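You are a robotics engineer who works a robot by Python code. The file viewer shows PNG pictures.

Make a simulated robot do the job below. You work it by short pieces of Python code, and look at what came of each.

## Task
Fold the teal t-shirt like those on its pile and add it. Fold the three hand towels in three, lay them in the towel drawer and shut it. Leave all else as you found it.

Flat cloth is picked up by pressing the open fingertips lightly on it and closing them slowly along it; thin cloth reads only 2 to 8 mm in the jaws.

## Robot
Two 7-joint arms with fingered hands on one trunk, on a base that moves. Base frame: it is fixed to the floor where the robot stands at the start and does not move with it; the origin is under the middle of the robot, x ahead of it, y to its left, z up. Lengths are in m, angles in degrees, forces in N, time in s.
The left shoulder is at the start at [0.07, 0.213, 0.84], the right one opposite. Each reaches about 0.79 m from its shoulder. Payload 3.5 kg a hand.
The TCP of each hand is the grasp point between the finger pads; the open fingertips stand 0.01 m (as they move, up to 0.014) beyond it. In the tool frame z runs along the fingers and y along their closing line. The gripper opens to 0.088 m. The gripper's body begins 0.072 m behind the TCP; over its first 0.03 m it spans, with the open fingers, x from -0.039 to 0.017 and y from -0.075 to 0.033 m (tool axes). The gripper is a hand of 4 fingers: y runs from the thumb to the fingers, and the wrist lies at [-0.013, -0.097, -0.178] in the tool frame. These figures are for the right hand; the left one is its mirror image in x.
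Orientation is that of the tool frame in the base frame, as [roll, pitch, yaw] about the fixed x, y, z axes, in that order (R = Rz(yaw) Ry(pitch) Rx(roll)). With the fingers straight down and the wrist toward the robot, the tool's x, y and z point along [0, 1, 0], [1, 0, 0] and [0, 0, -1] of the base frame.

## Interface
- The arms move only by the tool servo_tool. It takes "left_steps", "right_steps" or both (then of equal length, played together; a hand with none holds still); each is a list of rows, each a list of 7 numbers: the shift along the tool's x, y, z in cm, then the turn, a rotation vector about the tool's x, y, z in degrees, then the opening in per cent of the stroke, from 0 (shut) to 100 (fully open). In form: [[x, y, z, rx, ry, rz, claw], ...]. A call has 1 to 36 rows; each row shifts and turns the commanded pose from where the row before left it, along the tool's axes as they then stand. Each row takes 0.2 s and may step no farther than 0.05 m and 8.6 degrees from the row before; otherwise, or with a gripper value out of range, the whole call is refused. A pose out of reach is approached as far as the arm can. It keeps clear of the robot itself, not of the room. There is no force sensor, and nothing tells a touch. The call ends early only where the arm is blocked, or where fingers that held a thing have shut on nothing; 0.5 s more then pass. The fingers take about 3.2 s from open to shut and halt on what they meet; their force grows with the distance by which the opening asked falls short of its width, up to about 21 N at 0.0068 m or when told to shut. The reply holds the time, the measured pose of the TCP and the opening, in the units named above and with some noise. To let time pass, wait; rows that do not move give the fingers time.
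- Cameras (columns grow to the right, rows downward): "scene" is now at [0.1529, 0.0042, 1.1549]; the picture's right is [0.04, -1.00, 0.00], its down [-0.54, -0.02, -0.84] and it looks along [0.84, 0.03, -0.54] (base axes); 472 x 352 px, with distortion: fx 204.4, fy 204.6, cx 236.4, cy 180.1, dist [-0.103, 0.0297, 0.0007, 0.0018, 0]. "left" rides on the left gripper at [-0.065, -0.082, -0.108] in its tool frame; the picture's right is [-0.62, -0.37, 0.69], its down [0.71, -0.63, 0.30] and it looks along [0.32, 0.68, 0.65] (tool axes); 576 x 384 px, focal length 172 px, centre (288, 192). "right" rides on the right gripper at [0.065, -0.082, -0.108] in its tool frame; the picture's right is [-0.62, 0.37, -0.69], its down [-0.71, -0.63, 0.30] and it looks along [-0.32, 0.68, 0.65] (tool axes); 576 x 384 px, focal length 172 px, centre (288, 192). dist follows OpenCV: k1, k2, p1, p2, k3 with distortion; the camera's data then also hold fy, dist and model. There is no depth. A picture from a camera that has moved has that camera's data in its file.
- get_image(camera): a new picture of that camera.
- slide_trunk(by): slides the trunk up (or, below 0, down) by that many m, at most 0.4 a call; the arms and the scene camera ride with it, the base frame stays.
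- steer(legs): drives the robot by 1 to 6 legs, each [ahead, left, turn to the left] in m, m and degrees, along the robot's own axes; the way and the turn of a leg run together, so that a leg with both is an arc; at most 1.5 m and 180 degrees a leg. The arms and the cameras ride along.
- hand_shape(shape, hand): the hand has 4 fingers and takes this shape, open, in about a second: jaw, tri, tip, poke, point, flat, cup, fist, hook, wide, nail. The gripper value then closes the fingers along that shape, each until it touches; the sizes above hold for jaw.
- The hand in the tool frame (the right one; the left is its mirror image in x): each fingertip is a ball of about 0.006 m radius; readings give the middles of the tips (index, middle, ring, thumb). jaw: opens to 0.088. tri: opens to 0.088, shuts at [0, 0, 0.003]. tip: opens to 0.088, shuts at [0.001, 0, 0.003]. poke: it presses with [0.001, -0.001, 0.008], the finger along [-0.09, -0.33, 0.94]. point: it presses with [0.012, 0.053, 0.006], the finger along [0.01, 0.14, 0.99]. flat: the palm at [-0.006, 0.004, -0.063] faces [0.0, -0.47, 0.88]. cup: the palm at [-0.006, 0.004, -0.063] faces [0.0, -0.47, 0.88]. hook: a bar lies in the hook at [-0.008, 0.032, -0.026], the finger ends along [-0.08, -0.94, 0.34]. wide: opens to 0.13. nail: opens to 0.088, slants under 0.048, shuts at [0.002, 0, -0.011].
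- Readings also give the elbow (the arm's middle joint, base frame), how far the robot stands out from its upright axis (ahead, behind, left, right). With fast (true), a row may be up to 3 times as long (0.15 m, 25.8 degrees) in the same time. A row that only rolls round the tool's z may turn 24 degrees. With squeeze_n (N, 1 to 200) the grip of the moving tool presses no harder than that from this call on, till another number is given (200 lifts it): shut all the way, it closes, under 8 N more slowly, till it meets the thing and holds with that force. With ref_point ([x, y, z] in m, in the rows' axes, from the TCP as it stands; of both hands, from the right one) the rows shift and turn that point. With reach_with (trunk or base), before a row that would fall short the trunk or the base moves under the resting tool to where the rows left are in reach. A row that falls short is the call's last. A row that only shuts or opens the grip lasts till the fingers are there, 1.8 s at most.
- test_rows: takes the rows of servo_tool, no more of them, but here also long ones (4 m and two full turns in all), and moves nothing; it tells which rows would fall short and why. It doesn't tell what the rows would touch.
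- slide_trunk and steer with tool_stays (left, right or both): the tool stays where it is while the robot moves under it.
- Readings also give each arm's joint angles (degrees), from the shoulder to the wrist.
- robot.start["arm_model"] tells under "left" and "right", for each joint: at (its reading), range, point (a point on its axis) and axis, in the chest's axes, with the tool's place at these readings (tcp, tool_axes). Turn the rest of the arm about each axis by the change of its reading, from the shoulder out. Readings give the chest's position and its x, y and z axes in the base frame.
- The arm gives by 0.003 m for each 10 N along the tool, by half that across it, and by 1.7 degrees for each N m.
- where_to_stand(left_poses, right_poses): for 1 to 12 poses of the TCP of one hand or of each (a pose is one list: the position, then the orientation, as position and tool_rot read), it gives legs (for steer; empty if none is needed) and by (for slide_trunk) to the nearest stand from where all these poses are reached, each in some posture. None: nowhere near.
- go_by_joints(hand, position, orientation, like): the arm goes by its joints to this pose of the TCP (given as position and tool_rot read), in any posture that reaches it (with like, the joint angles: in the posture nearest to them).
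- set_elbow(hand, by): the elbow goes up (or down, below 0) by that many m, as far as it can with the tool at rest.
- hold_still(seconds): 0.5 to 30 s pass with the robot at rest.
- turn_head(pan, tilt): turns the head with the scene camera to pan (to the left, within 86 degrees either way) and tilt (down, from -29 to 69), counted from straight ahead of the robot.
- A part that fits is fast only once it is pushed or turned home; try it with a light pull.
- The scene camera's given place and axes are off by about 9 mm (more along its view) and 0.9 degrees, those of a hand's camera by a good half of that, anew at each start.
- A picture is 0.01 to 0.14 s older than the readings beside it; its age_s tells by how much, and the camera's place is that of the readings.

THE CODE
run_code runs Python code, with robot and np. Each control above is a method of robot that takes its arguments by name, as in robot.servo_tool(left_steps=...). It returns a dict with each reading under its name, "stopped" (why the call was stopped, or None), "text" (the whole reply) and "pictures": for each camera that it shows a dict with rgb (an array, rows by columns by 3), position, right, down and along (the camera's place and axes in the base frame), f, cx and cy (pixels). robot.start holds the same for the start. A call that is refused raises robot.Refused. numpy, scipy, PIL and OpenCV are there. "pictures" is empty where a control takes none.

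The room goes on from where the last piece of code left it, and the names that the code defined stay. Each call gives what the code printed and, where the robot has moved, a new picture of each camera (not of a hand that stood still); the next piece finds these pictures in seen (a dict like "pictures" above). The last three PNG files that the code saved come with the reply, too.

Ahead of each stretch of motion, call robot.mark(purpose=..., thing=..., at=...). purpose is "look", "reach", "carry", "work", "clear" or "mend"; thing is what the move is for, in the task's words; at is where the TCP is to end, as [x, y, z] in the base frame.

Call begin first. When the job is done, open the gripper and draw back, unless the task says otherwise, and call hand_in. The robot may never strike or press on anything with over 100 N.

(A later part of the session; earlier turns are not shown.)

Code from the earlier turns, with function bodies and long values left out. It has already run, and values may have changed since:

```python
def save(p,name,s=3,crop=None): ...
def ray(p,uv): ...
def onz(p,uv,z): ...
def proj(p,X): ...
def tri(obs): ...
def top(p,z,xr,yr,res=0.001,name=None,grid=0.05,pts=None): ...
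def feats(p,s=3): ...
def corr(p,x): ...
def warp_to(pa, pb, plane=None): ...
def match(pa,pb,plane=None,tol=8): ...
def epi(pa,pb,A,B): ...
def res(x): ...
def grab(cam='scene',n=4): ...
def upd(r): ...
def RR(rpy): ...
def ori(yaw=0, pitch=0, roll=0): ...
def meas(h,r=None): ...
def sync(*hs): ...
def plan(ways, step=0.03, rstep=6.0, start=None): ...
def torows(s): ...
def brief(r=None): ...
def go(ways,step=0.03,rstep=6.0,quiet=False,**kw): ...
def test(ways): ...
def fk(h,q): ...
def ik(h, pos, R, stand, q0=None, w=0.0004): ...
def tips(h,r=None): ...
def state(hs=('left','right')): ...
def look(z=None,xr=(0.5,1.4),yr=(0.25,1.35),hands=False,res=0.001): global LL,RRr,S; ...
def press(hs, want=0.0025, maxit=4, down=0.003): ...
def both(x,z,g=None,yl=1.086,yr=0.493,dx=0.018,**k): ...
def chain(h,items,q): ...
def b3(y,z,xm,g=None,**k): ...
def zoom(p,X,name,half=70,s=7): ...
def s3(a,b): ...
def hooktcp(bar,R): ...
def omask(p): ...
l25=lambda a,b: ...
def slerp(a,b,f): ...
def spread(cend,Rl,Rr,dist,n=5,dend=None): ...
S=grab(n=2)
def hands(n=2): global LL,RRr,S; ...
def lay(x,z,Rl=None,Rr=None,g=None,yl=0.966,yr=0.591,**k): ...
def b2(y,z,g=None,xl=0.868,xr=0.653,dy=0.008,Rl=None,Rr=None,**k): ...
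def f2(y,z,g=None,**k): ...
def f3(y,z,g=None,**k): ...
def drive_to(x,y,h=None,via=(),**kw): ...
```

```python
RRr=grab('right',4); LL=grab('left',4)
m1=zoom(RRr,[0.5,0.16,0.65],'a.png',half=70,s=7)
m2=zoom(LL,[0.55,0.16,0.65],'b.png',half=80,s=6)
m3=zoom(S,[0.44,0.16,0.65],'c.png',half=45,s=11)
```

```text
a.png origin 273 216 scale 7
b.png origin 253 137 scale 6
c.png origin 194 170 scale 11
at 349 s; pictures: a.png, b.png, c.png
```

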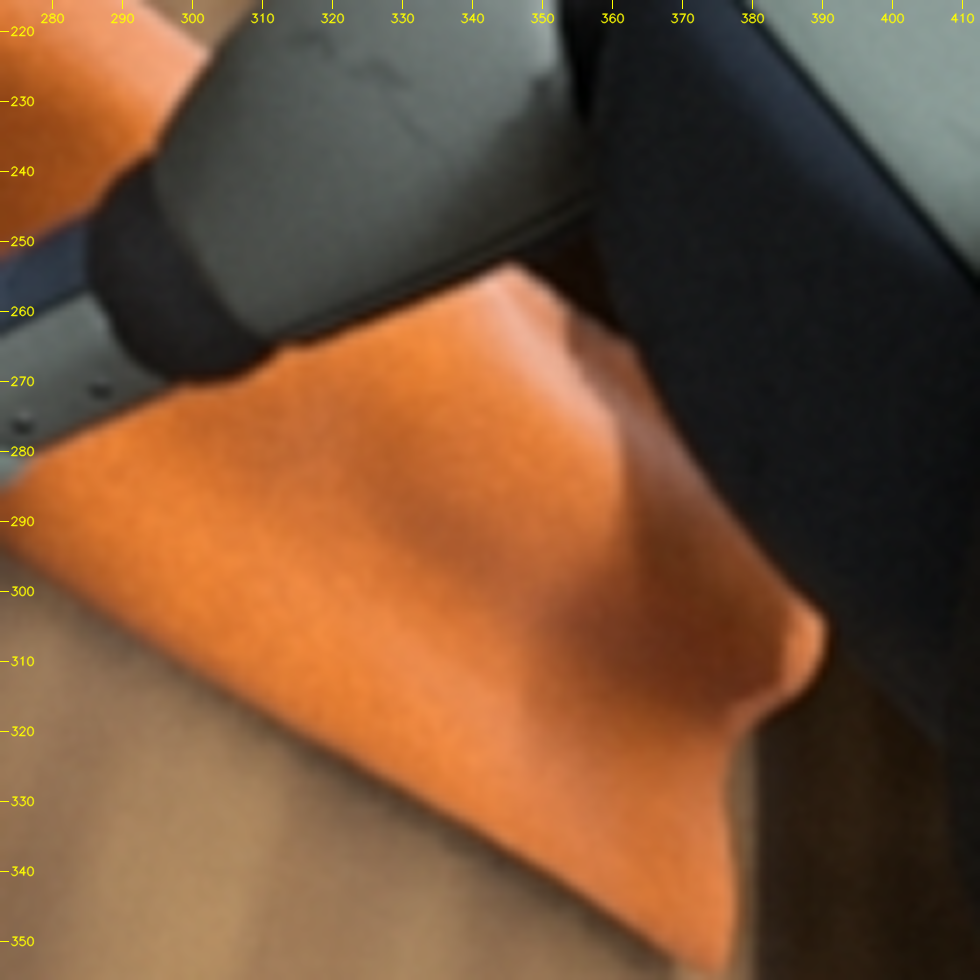

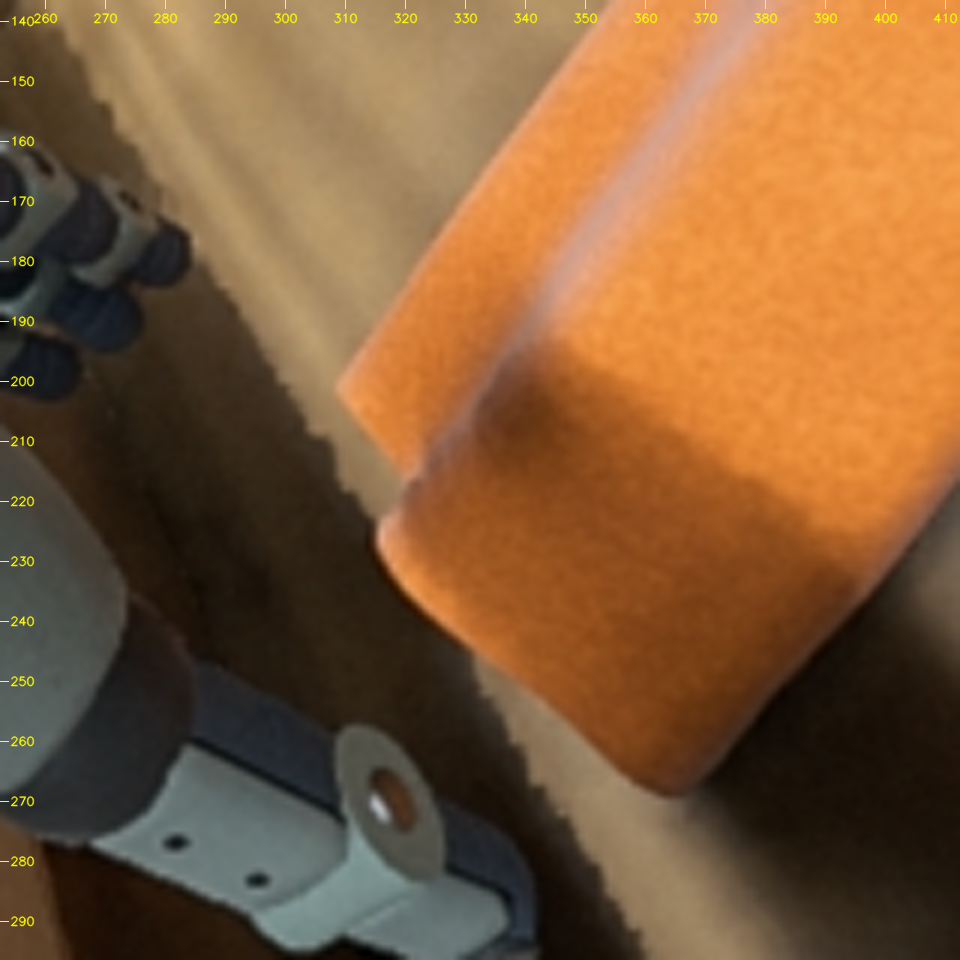

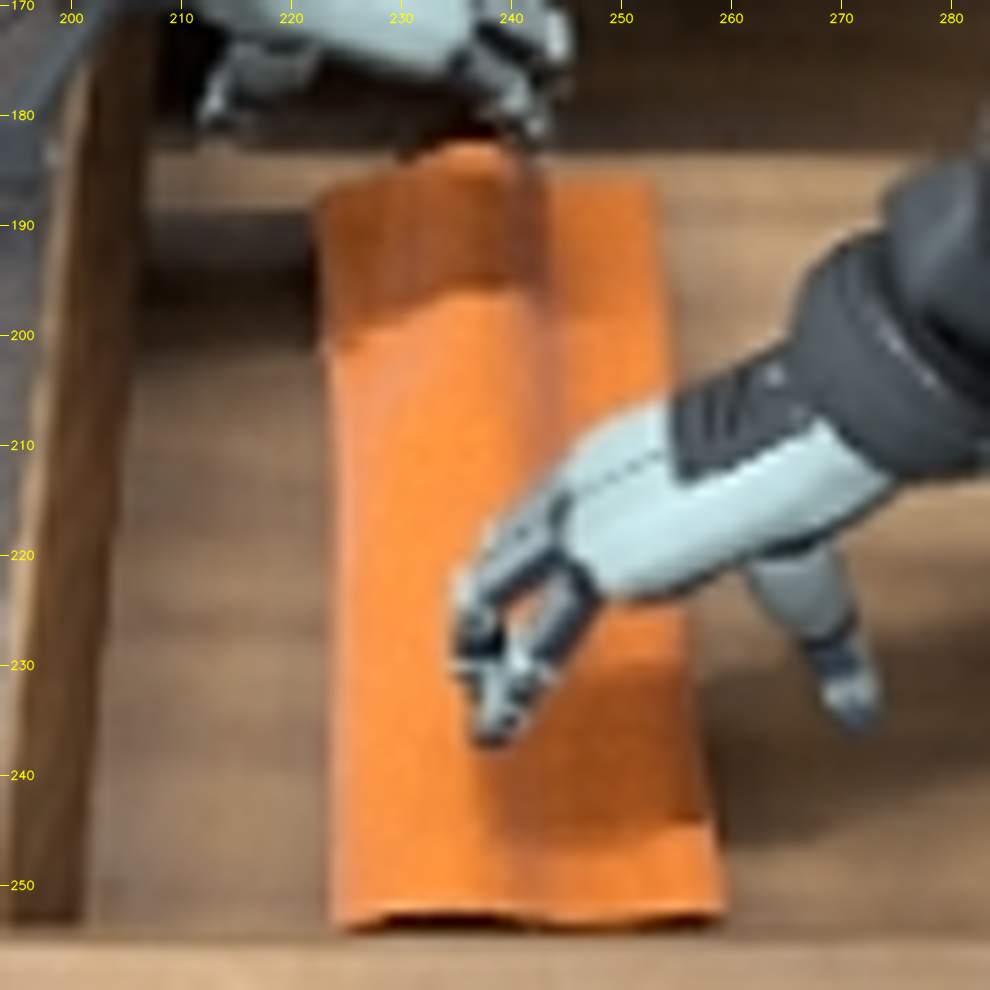

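```python
print('hump top',tri([(RRr,(390,304)),(S,(237.5,182.5)),(LL,(315.5,226))]))
print('far right',tri([(RRr,(376.5,354)),(S,(253.3,186)),(LL,(308.5,201))]))
print('far left',tri([(S,(222.3,187.5)),(LL,(365,269))]))
print('near right',tri([(RRr,((1266-921)/1.6,413/1.6)),(S,(259.5,253))]))
print('near left',tri([(RRr,((1338-921)/1.6,310/1.6)),(S,(224,253.5))]))
```

```text
hump top (array([0.5677, 0.1636, 0.6798]), [0.0003, 0.0028, 0.0026])
far right (array([0.5699, 0.1   , 0.6509]), [0.0014, 0.0016, 0.0024])
far left (array([0.5737, 0.2281, 0.6336]), [0.0049, 0.0049])
near right (array([0.3036, 0.0986, 0.6464]), [0.0026, 0.0026])
near left (array([0.3043, 0.2185, 0.6502]), [0.0018, 0.0018])
at 349 s; pictures: none, as the robot has not moved
```

```python
robot.mark(purpose='mend',thing='orange hand towel',at=[0.53,0.085,0.651])
go([dict(left=([0.532,0.128,0.69],ori(-91.5,0,7),12),right=([0.338,0.130,0.694],ori(88.5,0,15),12),n=8),
    dict(left=([0.532,0.128,0.651],),right=([0.338,0.130,0.654],),step=0.01)],quiet=True); state()
press(('left','right'),want=0.001,maxit=2)
hands()
```

```text
left cmd z 0.6510 err [-0.7  0.1 -0.1] rot [ 0.1 -0.2  0.1] tipz [0.6479 0.6488 0.6533 0.6495] w 0.0095
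right cmd z 0.6540 err [0.7 2.9 2.5] rot [-0.5 -0.3 -0.1] tipz [0.6553 0.6522 0.652  0.6556] w 0.009
left cmd z 0.6450 err [-0.2 -1.   3.2] rot [-0.   0.   0.1] tipz [0.6439 0.6476 0.6508 0.6472] w 0.0095
right cmd z 0.6558 err [0.3 0.4 2.2] rot [-0.4 -0.5 -0. ] tipz [0.6562 0.6516 0.6529 0.6555] w 0.0106
at 353 s; pictures: scene, right, left, s.png, h.png
```

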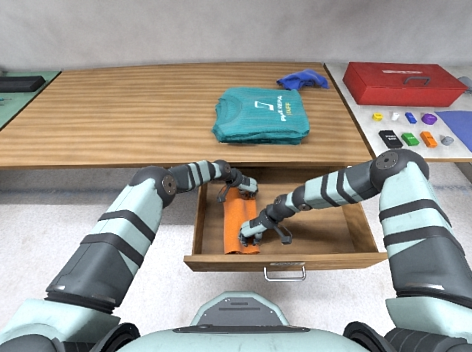

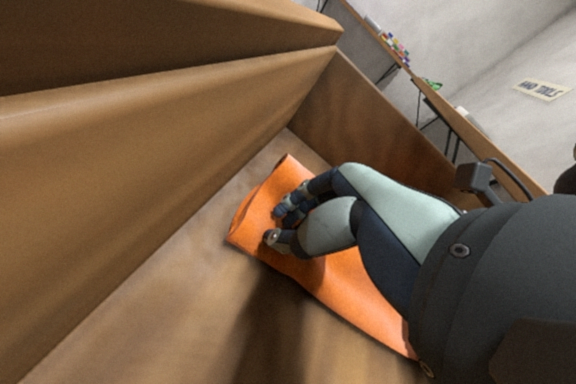

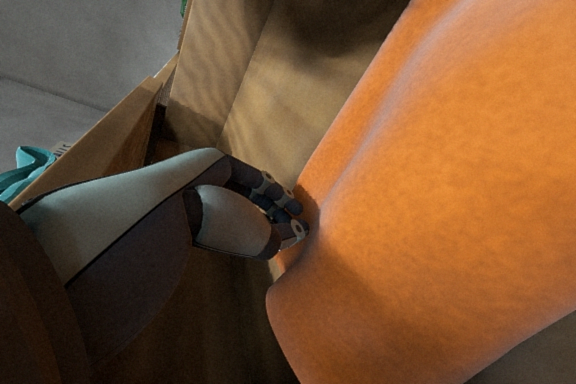

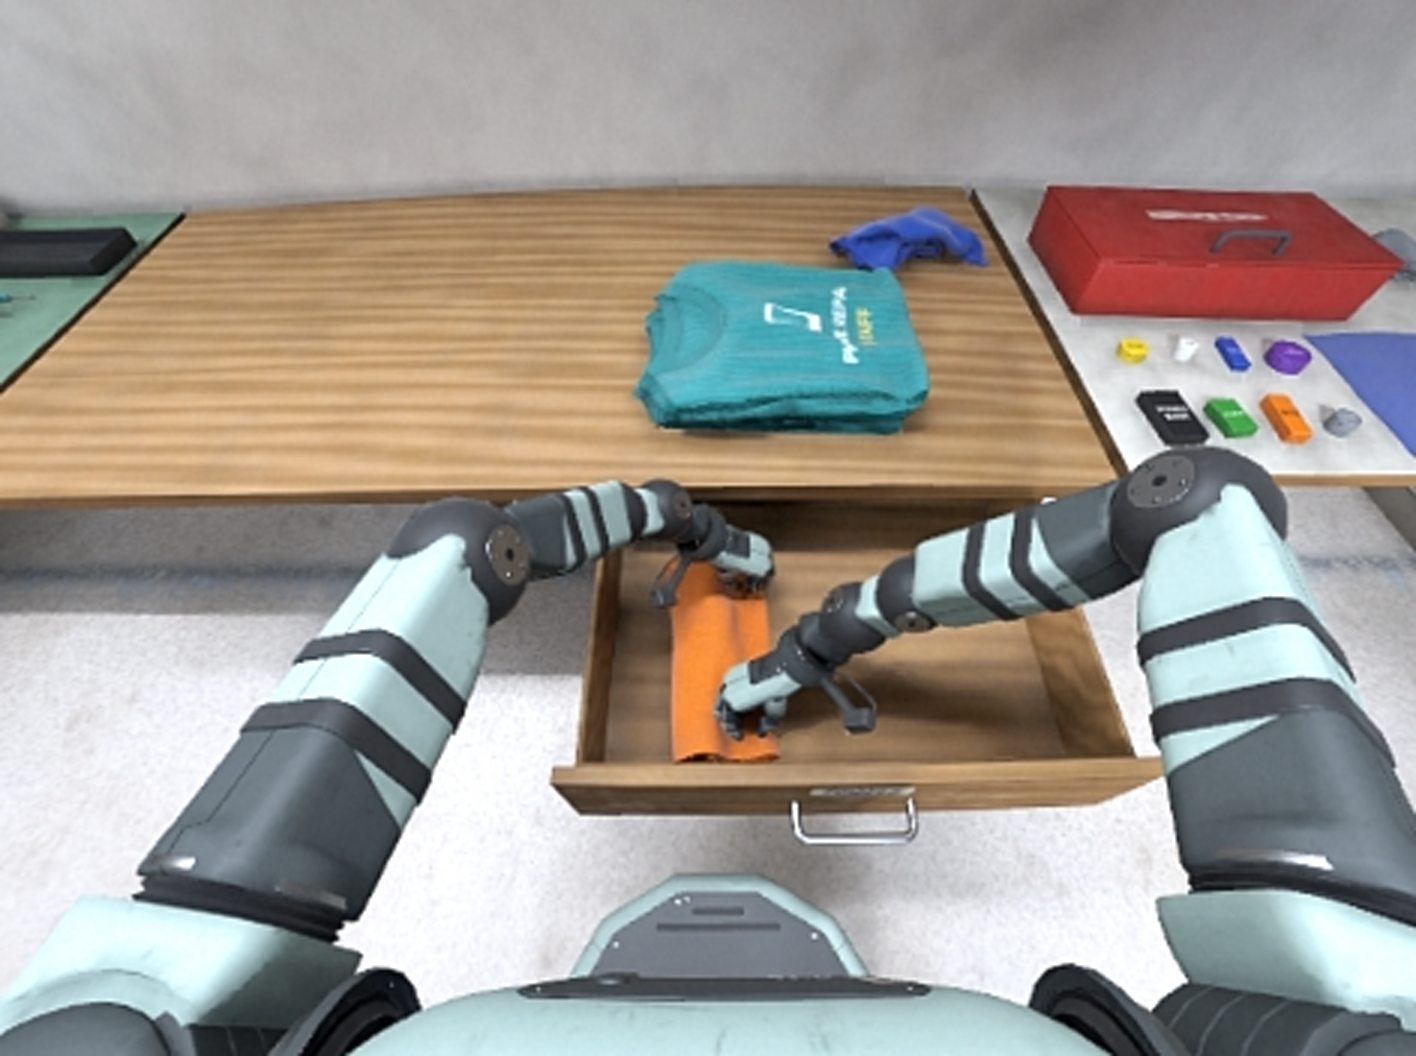

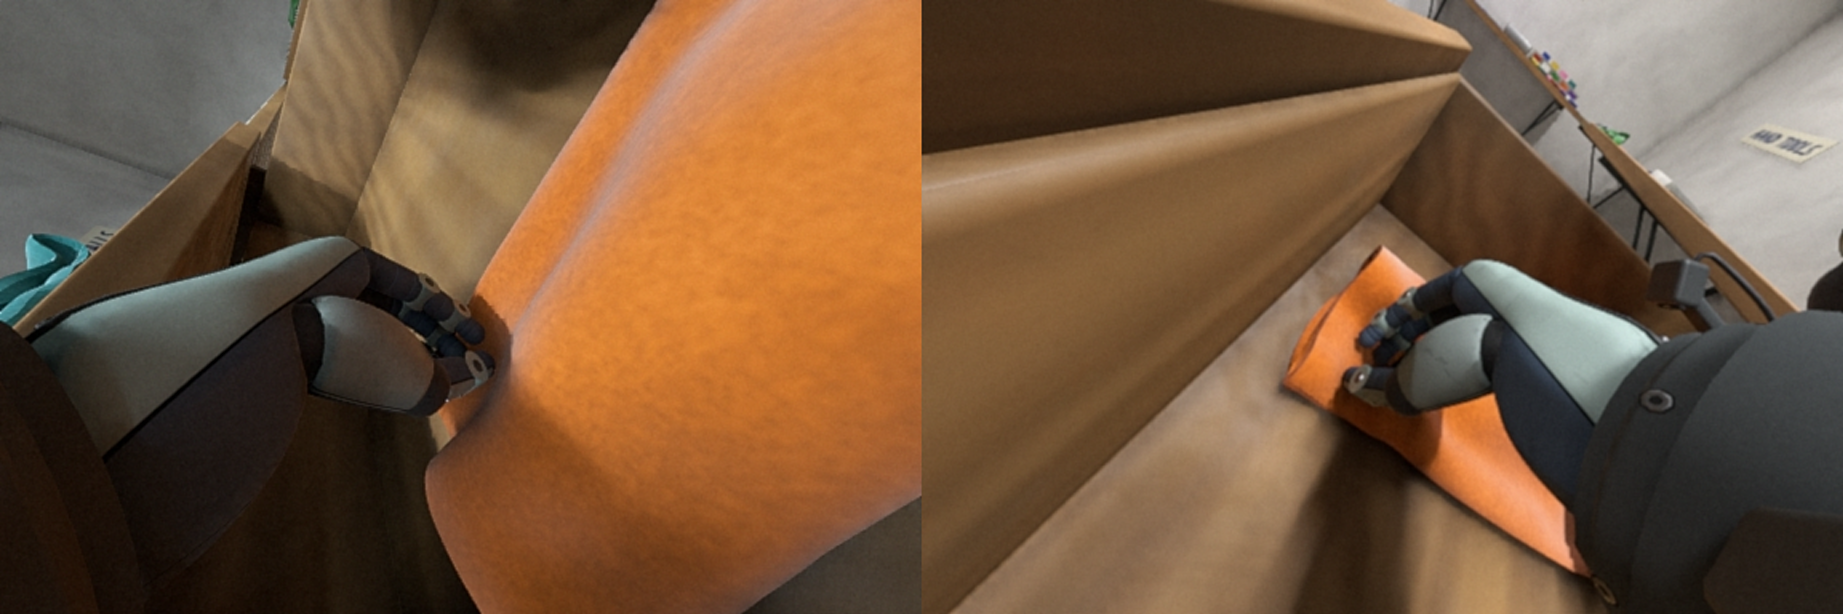

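```python
S=grab(n=6); RRr=grab('right',4)
m1=zoom(RRr,[0.305,0.16,0.645],'a.png',half=60,s=8)
m3=zoom(S,[0.31,0.16,0.65],'c.png',half=28,s=17)
```

```text
a.png origin 201 126 scale 8
c.png origin 212 222 scale 17
at 353 s; pictures: a.png, c.png
```

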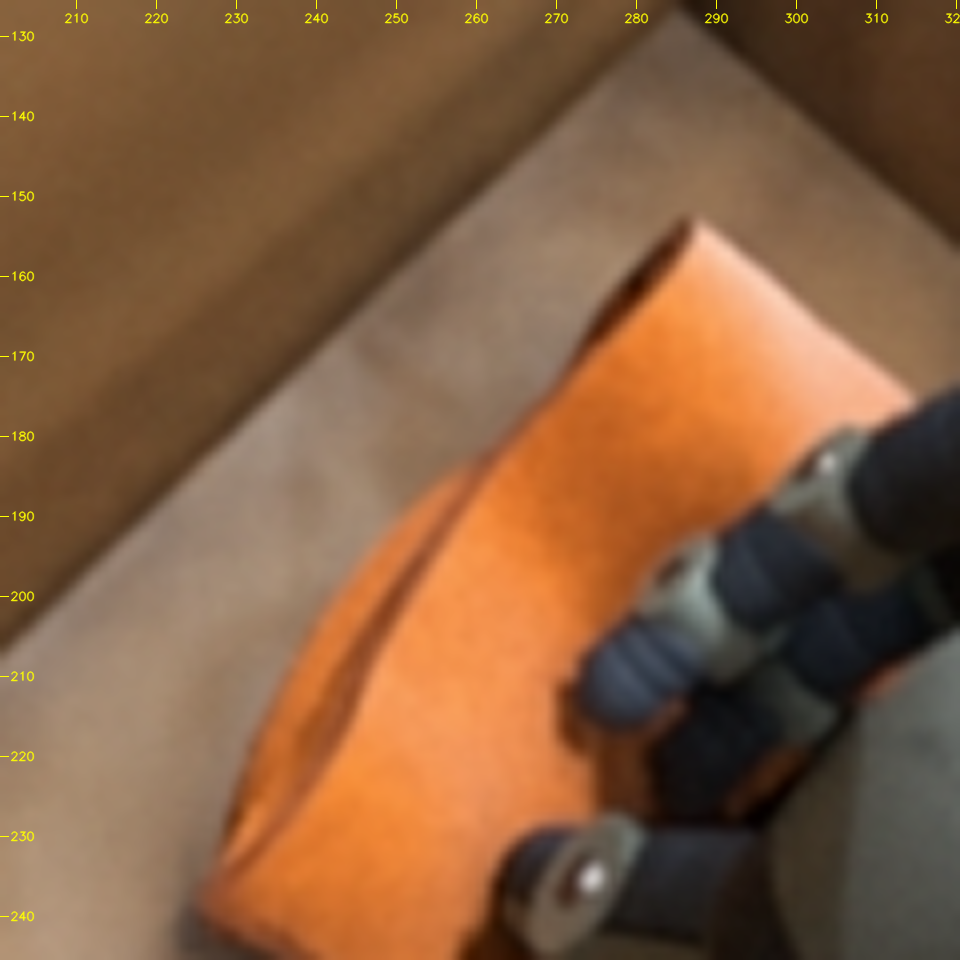

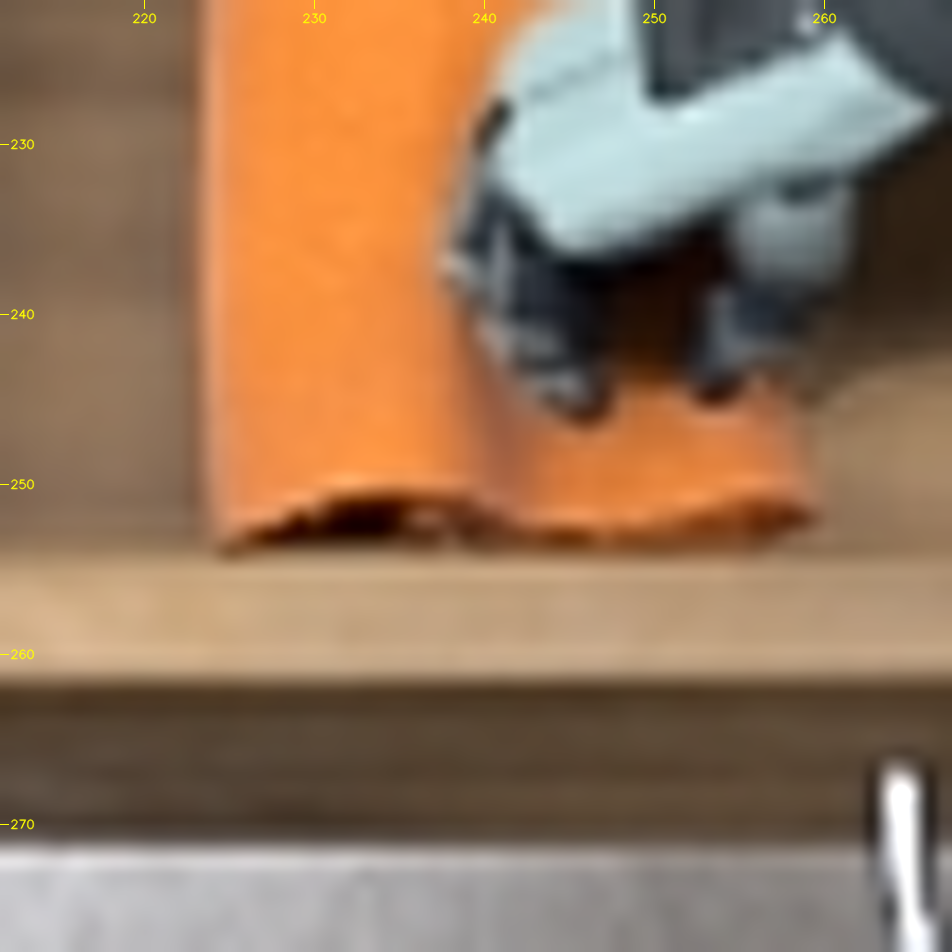

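```python
go([dict(left=([0.531,0.088,0.6465],),right=([0.337,0.090,0.6545],),step=0.006)],quiet=True); state()
hands(3); top(S,0.65,(0.2,0.7),(-0.1,0.4),res=0.0006,name='t.png')
```

```text
left cmd z 0.6465 err [0.6 1.1 2.3] rot [0.2 0.  0. ] tipz [0.6462 0.6469 0.6515 0.6461] w 0.0073
right cmd z 0.6545 err [0.9 4.1 2.9] rot [-0.7 -0.5 -0.4] tipz [0.6562 0.653  0.6516 0.6549] w 0.0112
at 355 s; pictures: scene, right, left, s.png, h.png, t.png
```

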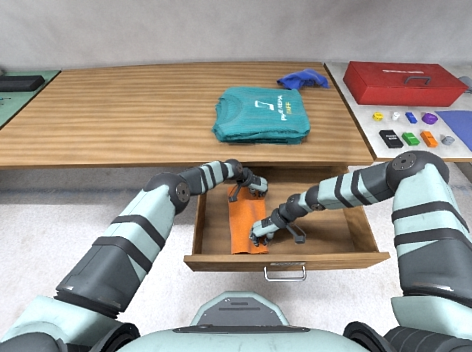

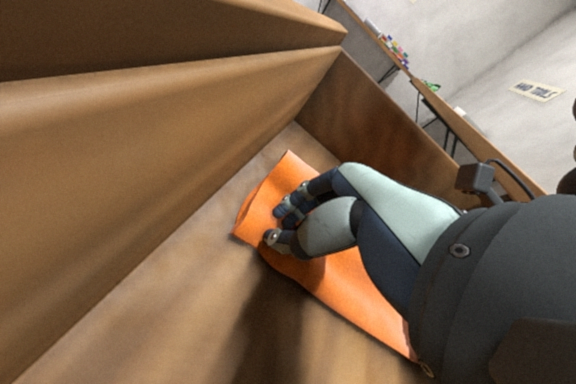

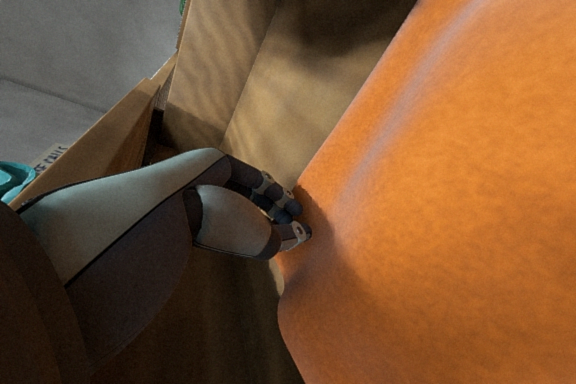

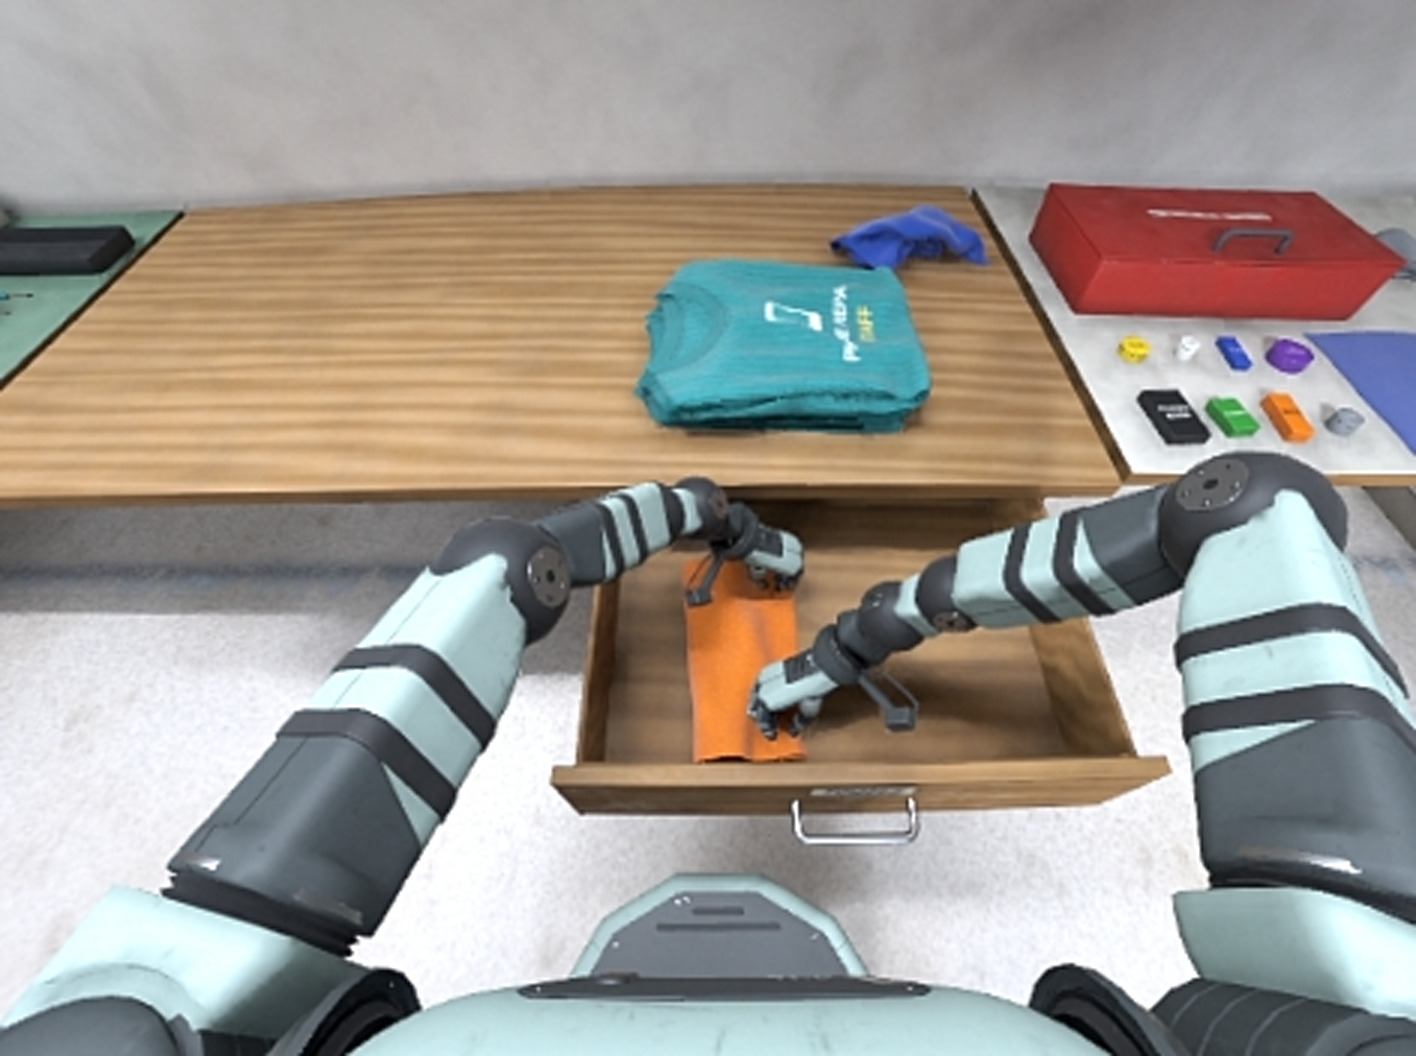

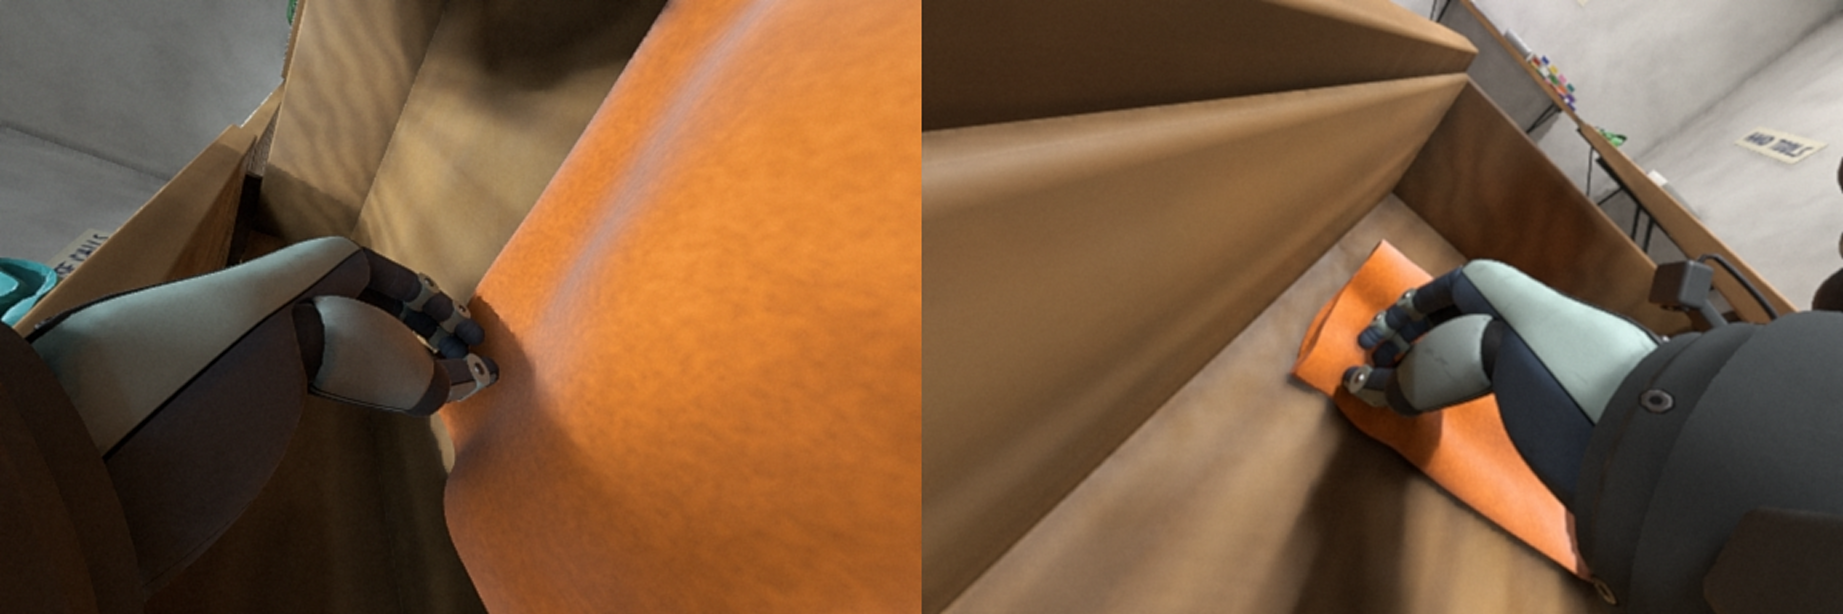

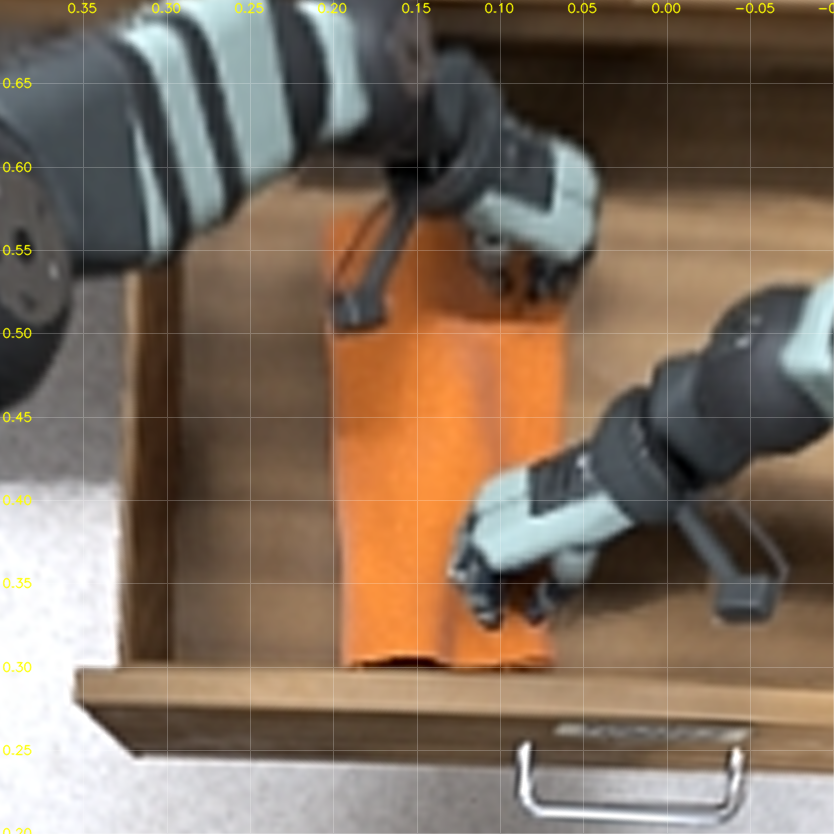

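```python
robot.mark(purpose='mend',thing='orange hand towel',at=[0.532,0.135,0.72])
Rl1,Rr1=ori(-91.5,0,5),ori(88.5,0,13)
go([dict(left=([0.531,0.092,0.68],),right=([0.338,0.093,0.684],),step=0.017),
    dict(left=([0.532,0.137,0.685],Rl1,88),right=([0.342,0.130,0.688],Rr1,80),n=10),
    dict(left=([0.532,0.137,0.649],),right=([0.342,0.130,0.653],),step=0.01)],quiet=True); state()
hands(2)
```

```text
left cmd z 0.6490 err [-0.8 -1.1  3.1] rot [ 0.3 -0.  -0. ] tipz [0.6472 0.6487 0.6539 0.6493] w 0.079
right cmd z 0.6530 err [0.6 2.3 3.5] rot [-0.6 -0.2 -0.4] tipz [0.6534 0.6523 0.6517 0.6524] w 0.0711
at 359 s; pictures: scene, right, left, s.png, h.png
```

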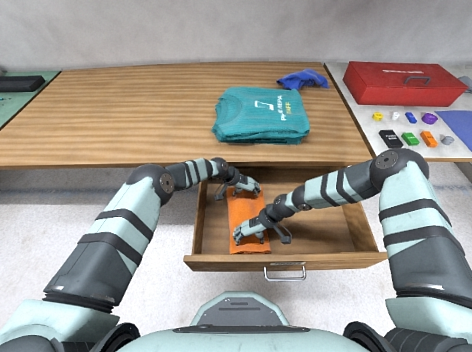

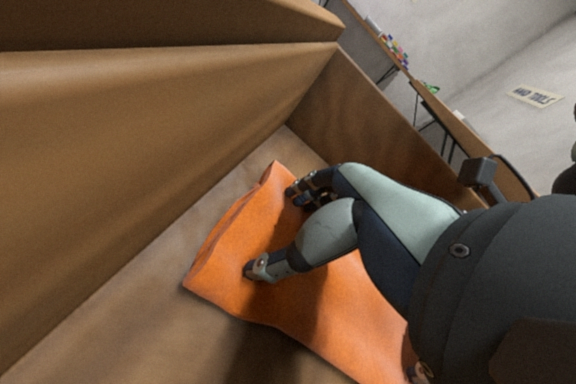

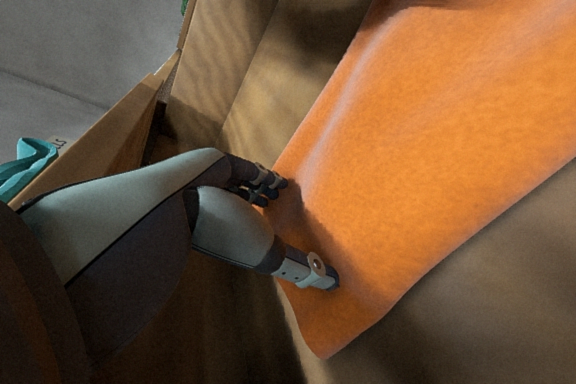

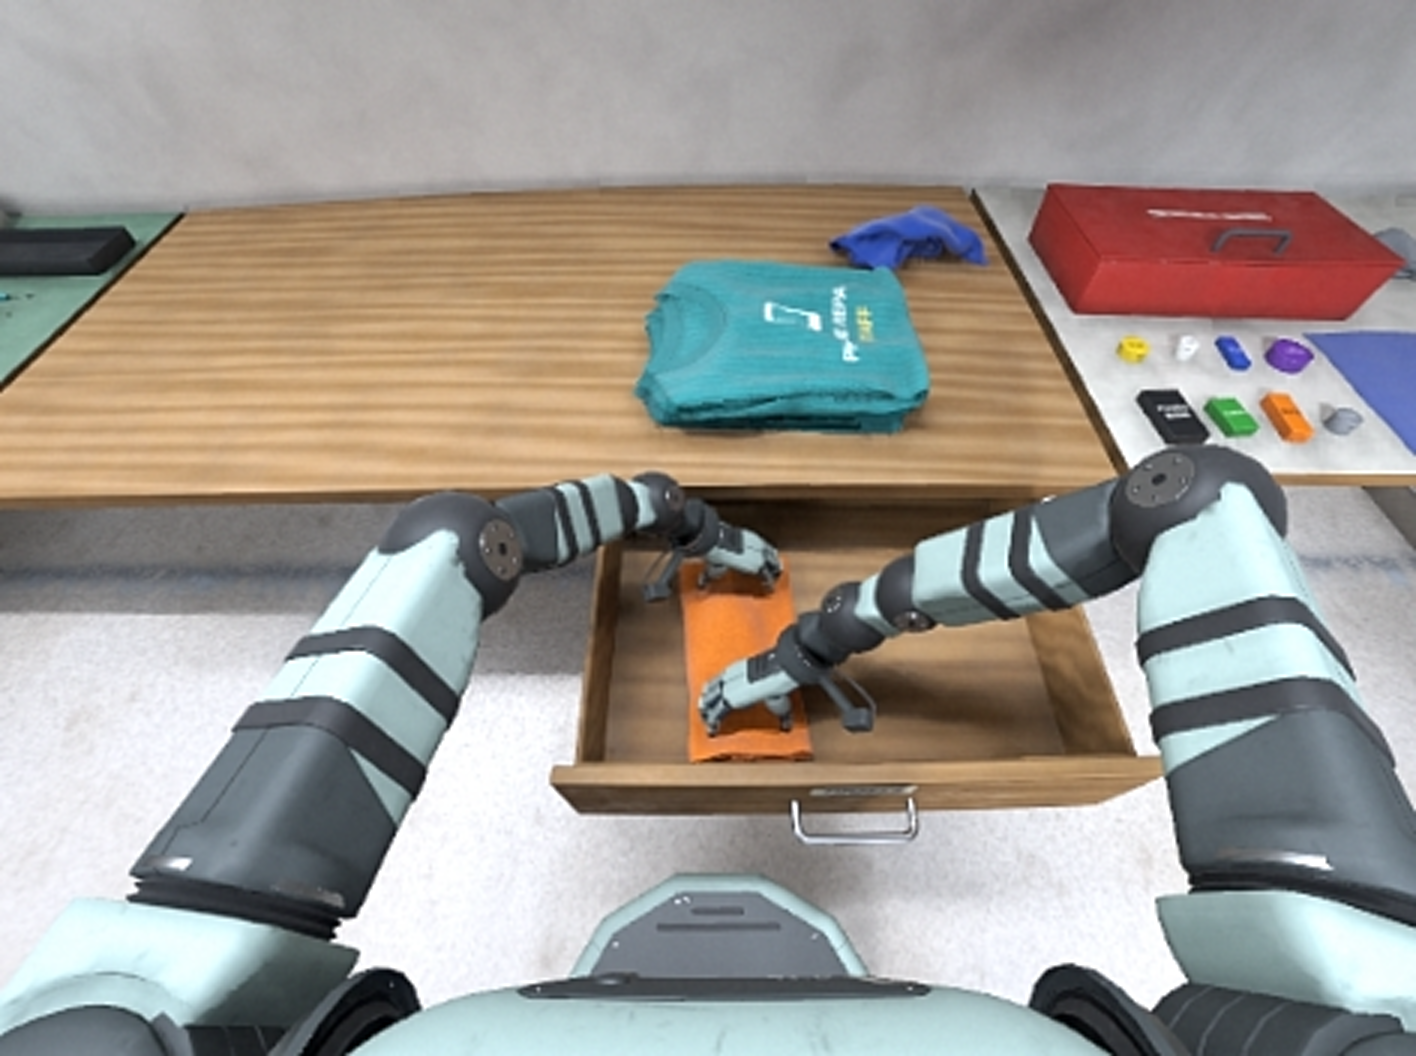

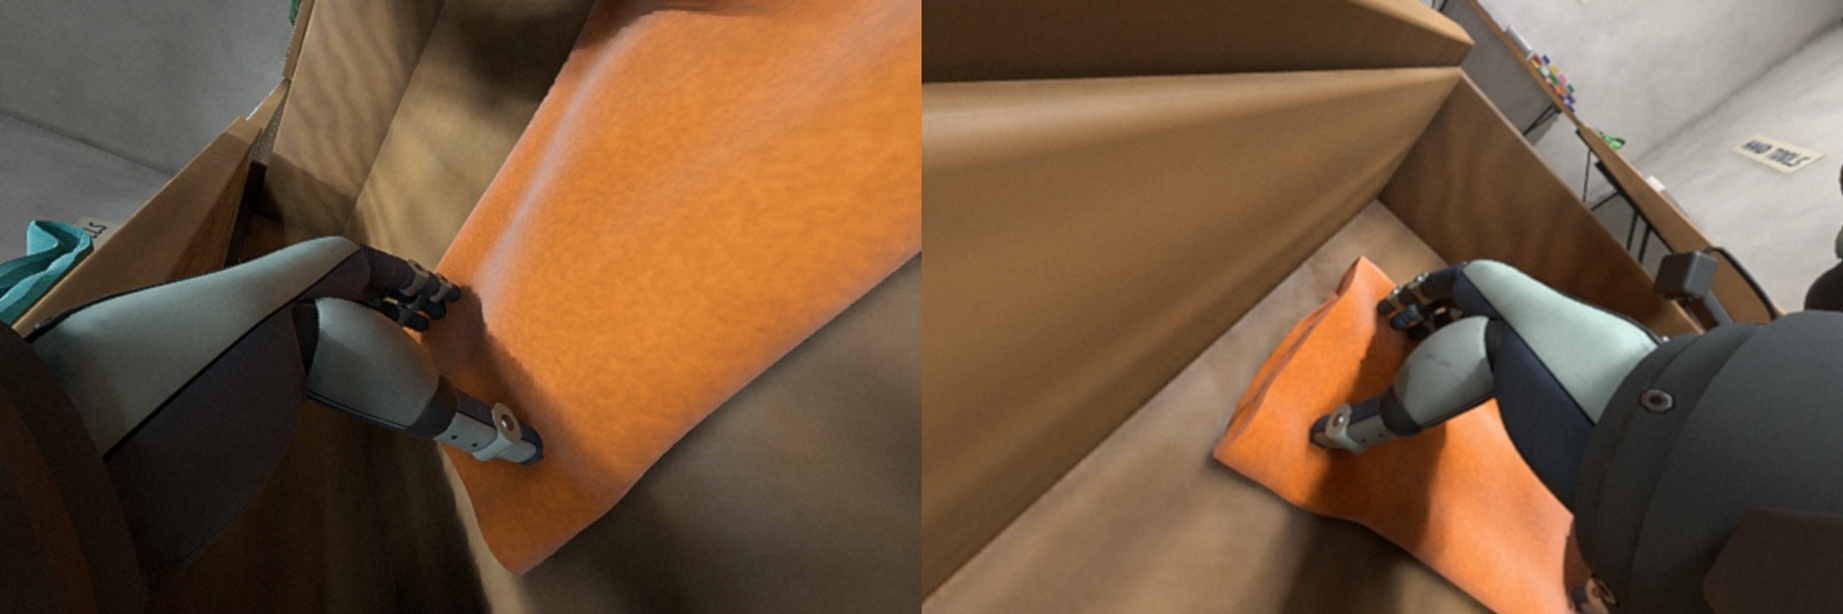

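```python
Rl2=ori(-86,0,4)
go([dict(left=([0.532,0.14,0.675],),step=0.015),
    dict(left=([0.535,0.181,0.678],Rl2,66),n=4),
    dict(left=([0.535,0.181,0.648],),step=0.01)],quiet=True); state(('left',))
hands(2)
```

```text
left cmd z 0.6480 err [-0.7  0.   4.7] rot [-0.8  0.2  0. ] tipz [0.6499 0.6508 0.6554 0.6489] w 0.0582
at 361 s; pictures: scene, left, s.png, h.png
```

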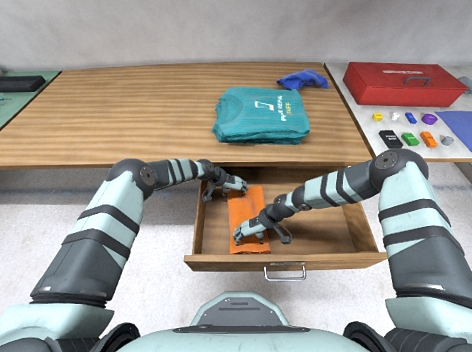

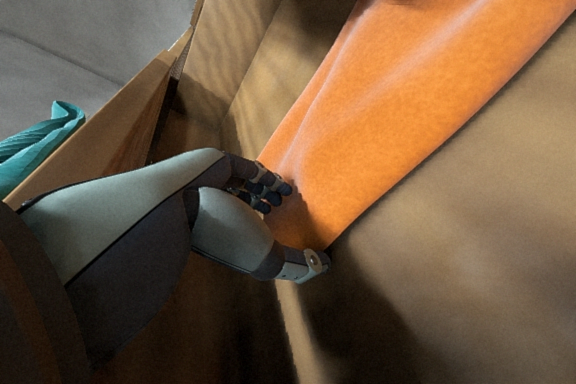

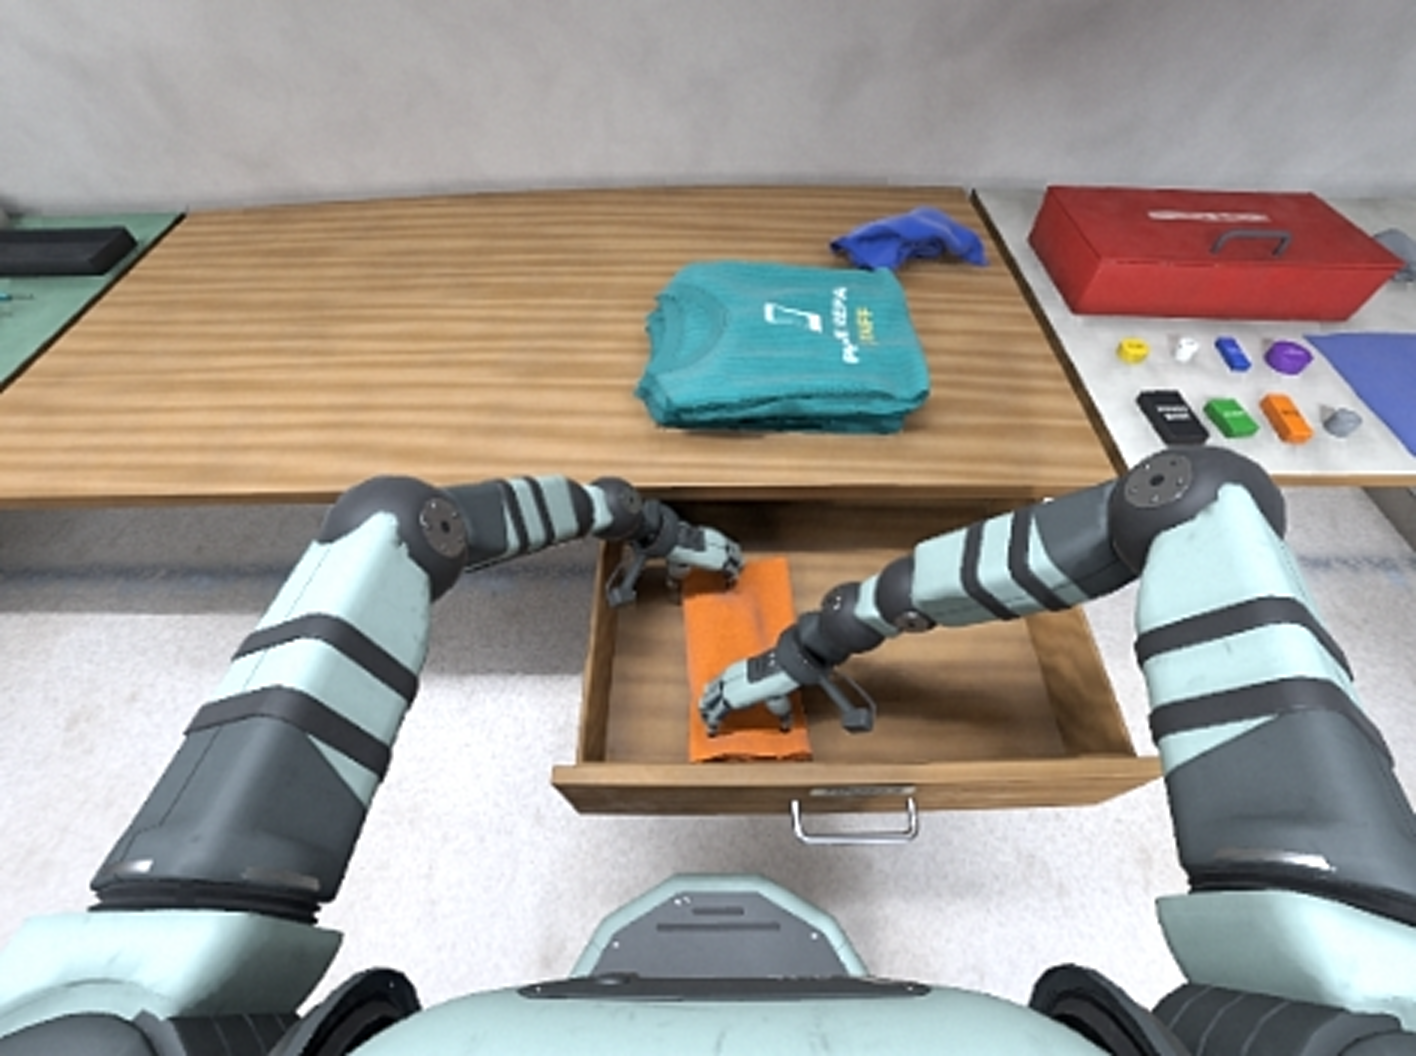

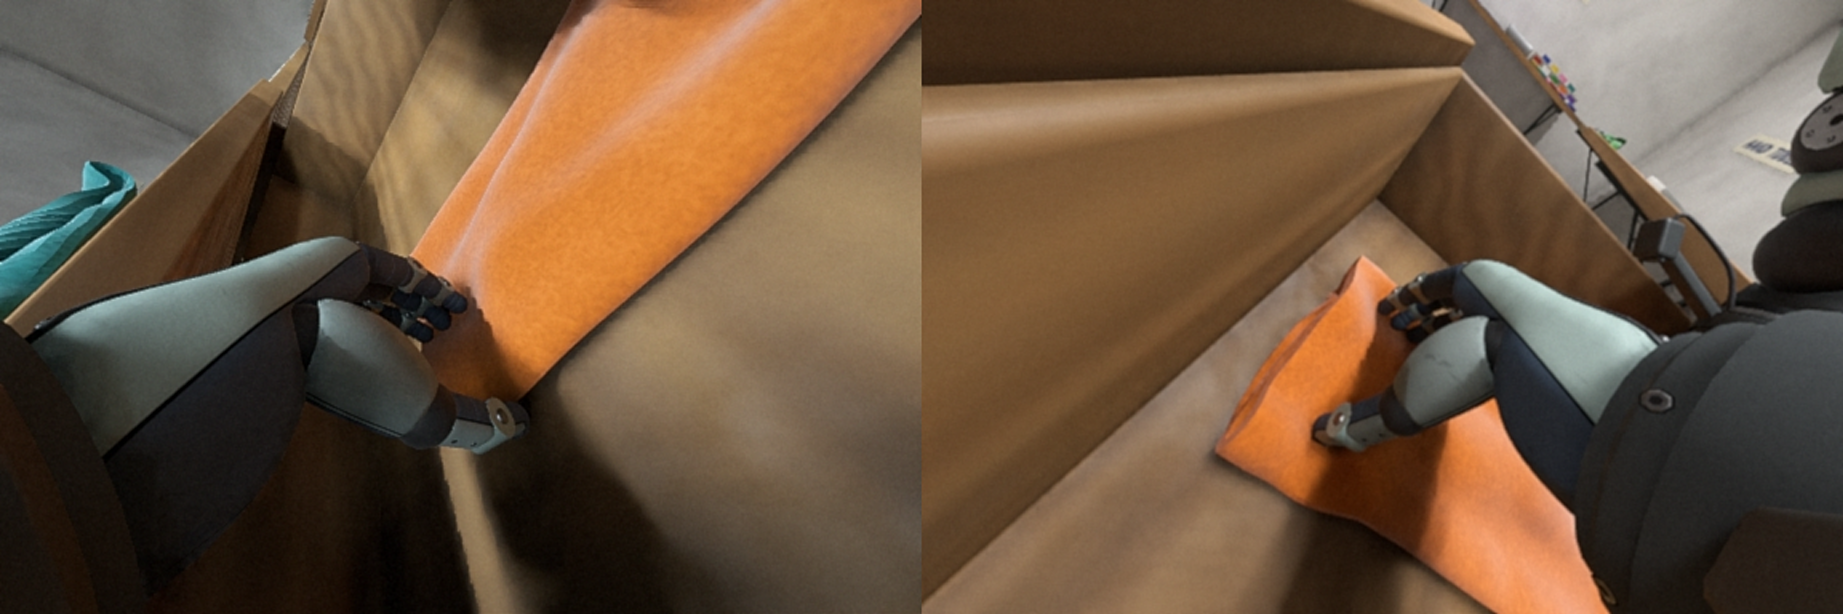

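```python
go([dict(left=(None,None,0),n=8)],quiet=True); state(('left',))
go([dict(left=([0.532,0.172,0.68],),step=0.012),dict(left=([0.52,0.16,0.715],),step=0.015),dict(left=([0.502,0.15,0.75],),step=0.015)],quiet=True); state()
hands(2)
```

```text
left cmd z 0.6480 err [-0.6 -3.1  5.1] rot [-0.7  0.3 -0.1] tipz [0.649  0.6523 0.6548 0.653 ] w 0.0165
left cmd z 0.7500 err [-2.6  0.3 -0.9] rot [ 0.   0.1 -0.1] tipz [0.7459 0.7469 0.7495 0.7477] w 0.0112
right cmd z 0.6530 err [0.9 2.1 3.6] rot [-0.6 -0.2 -0.3] tipz [0.6548 0.6521 0.6511 0.6543] w 0.07
at 367 s; pictures: scene, left, s.png, h.png
```

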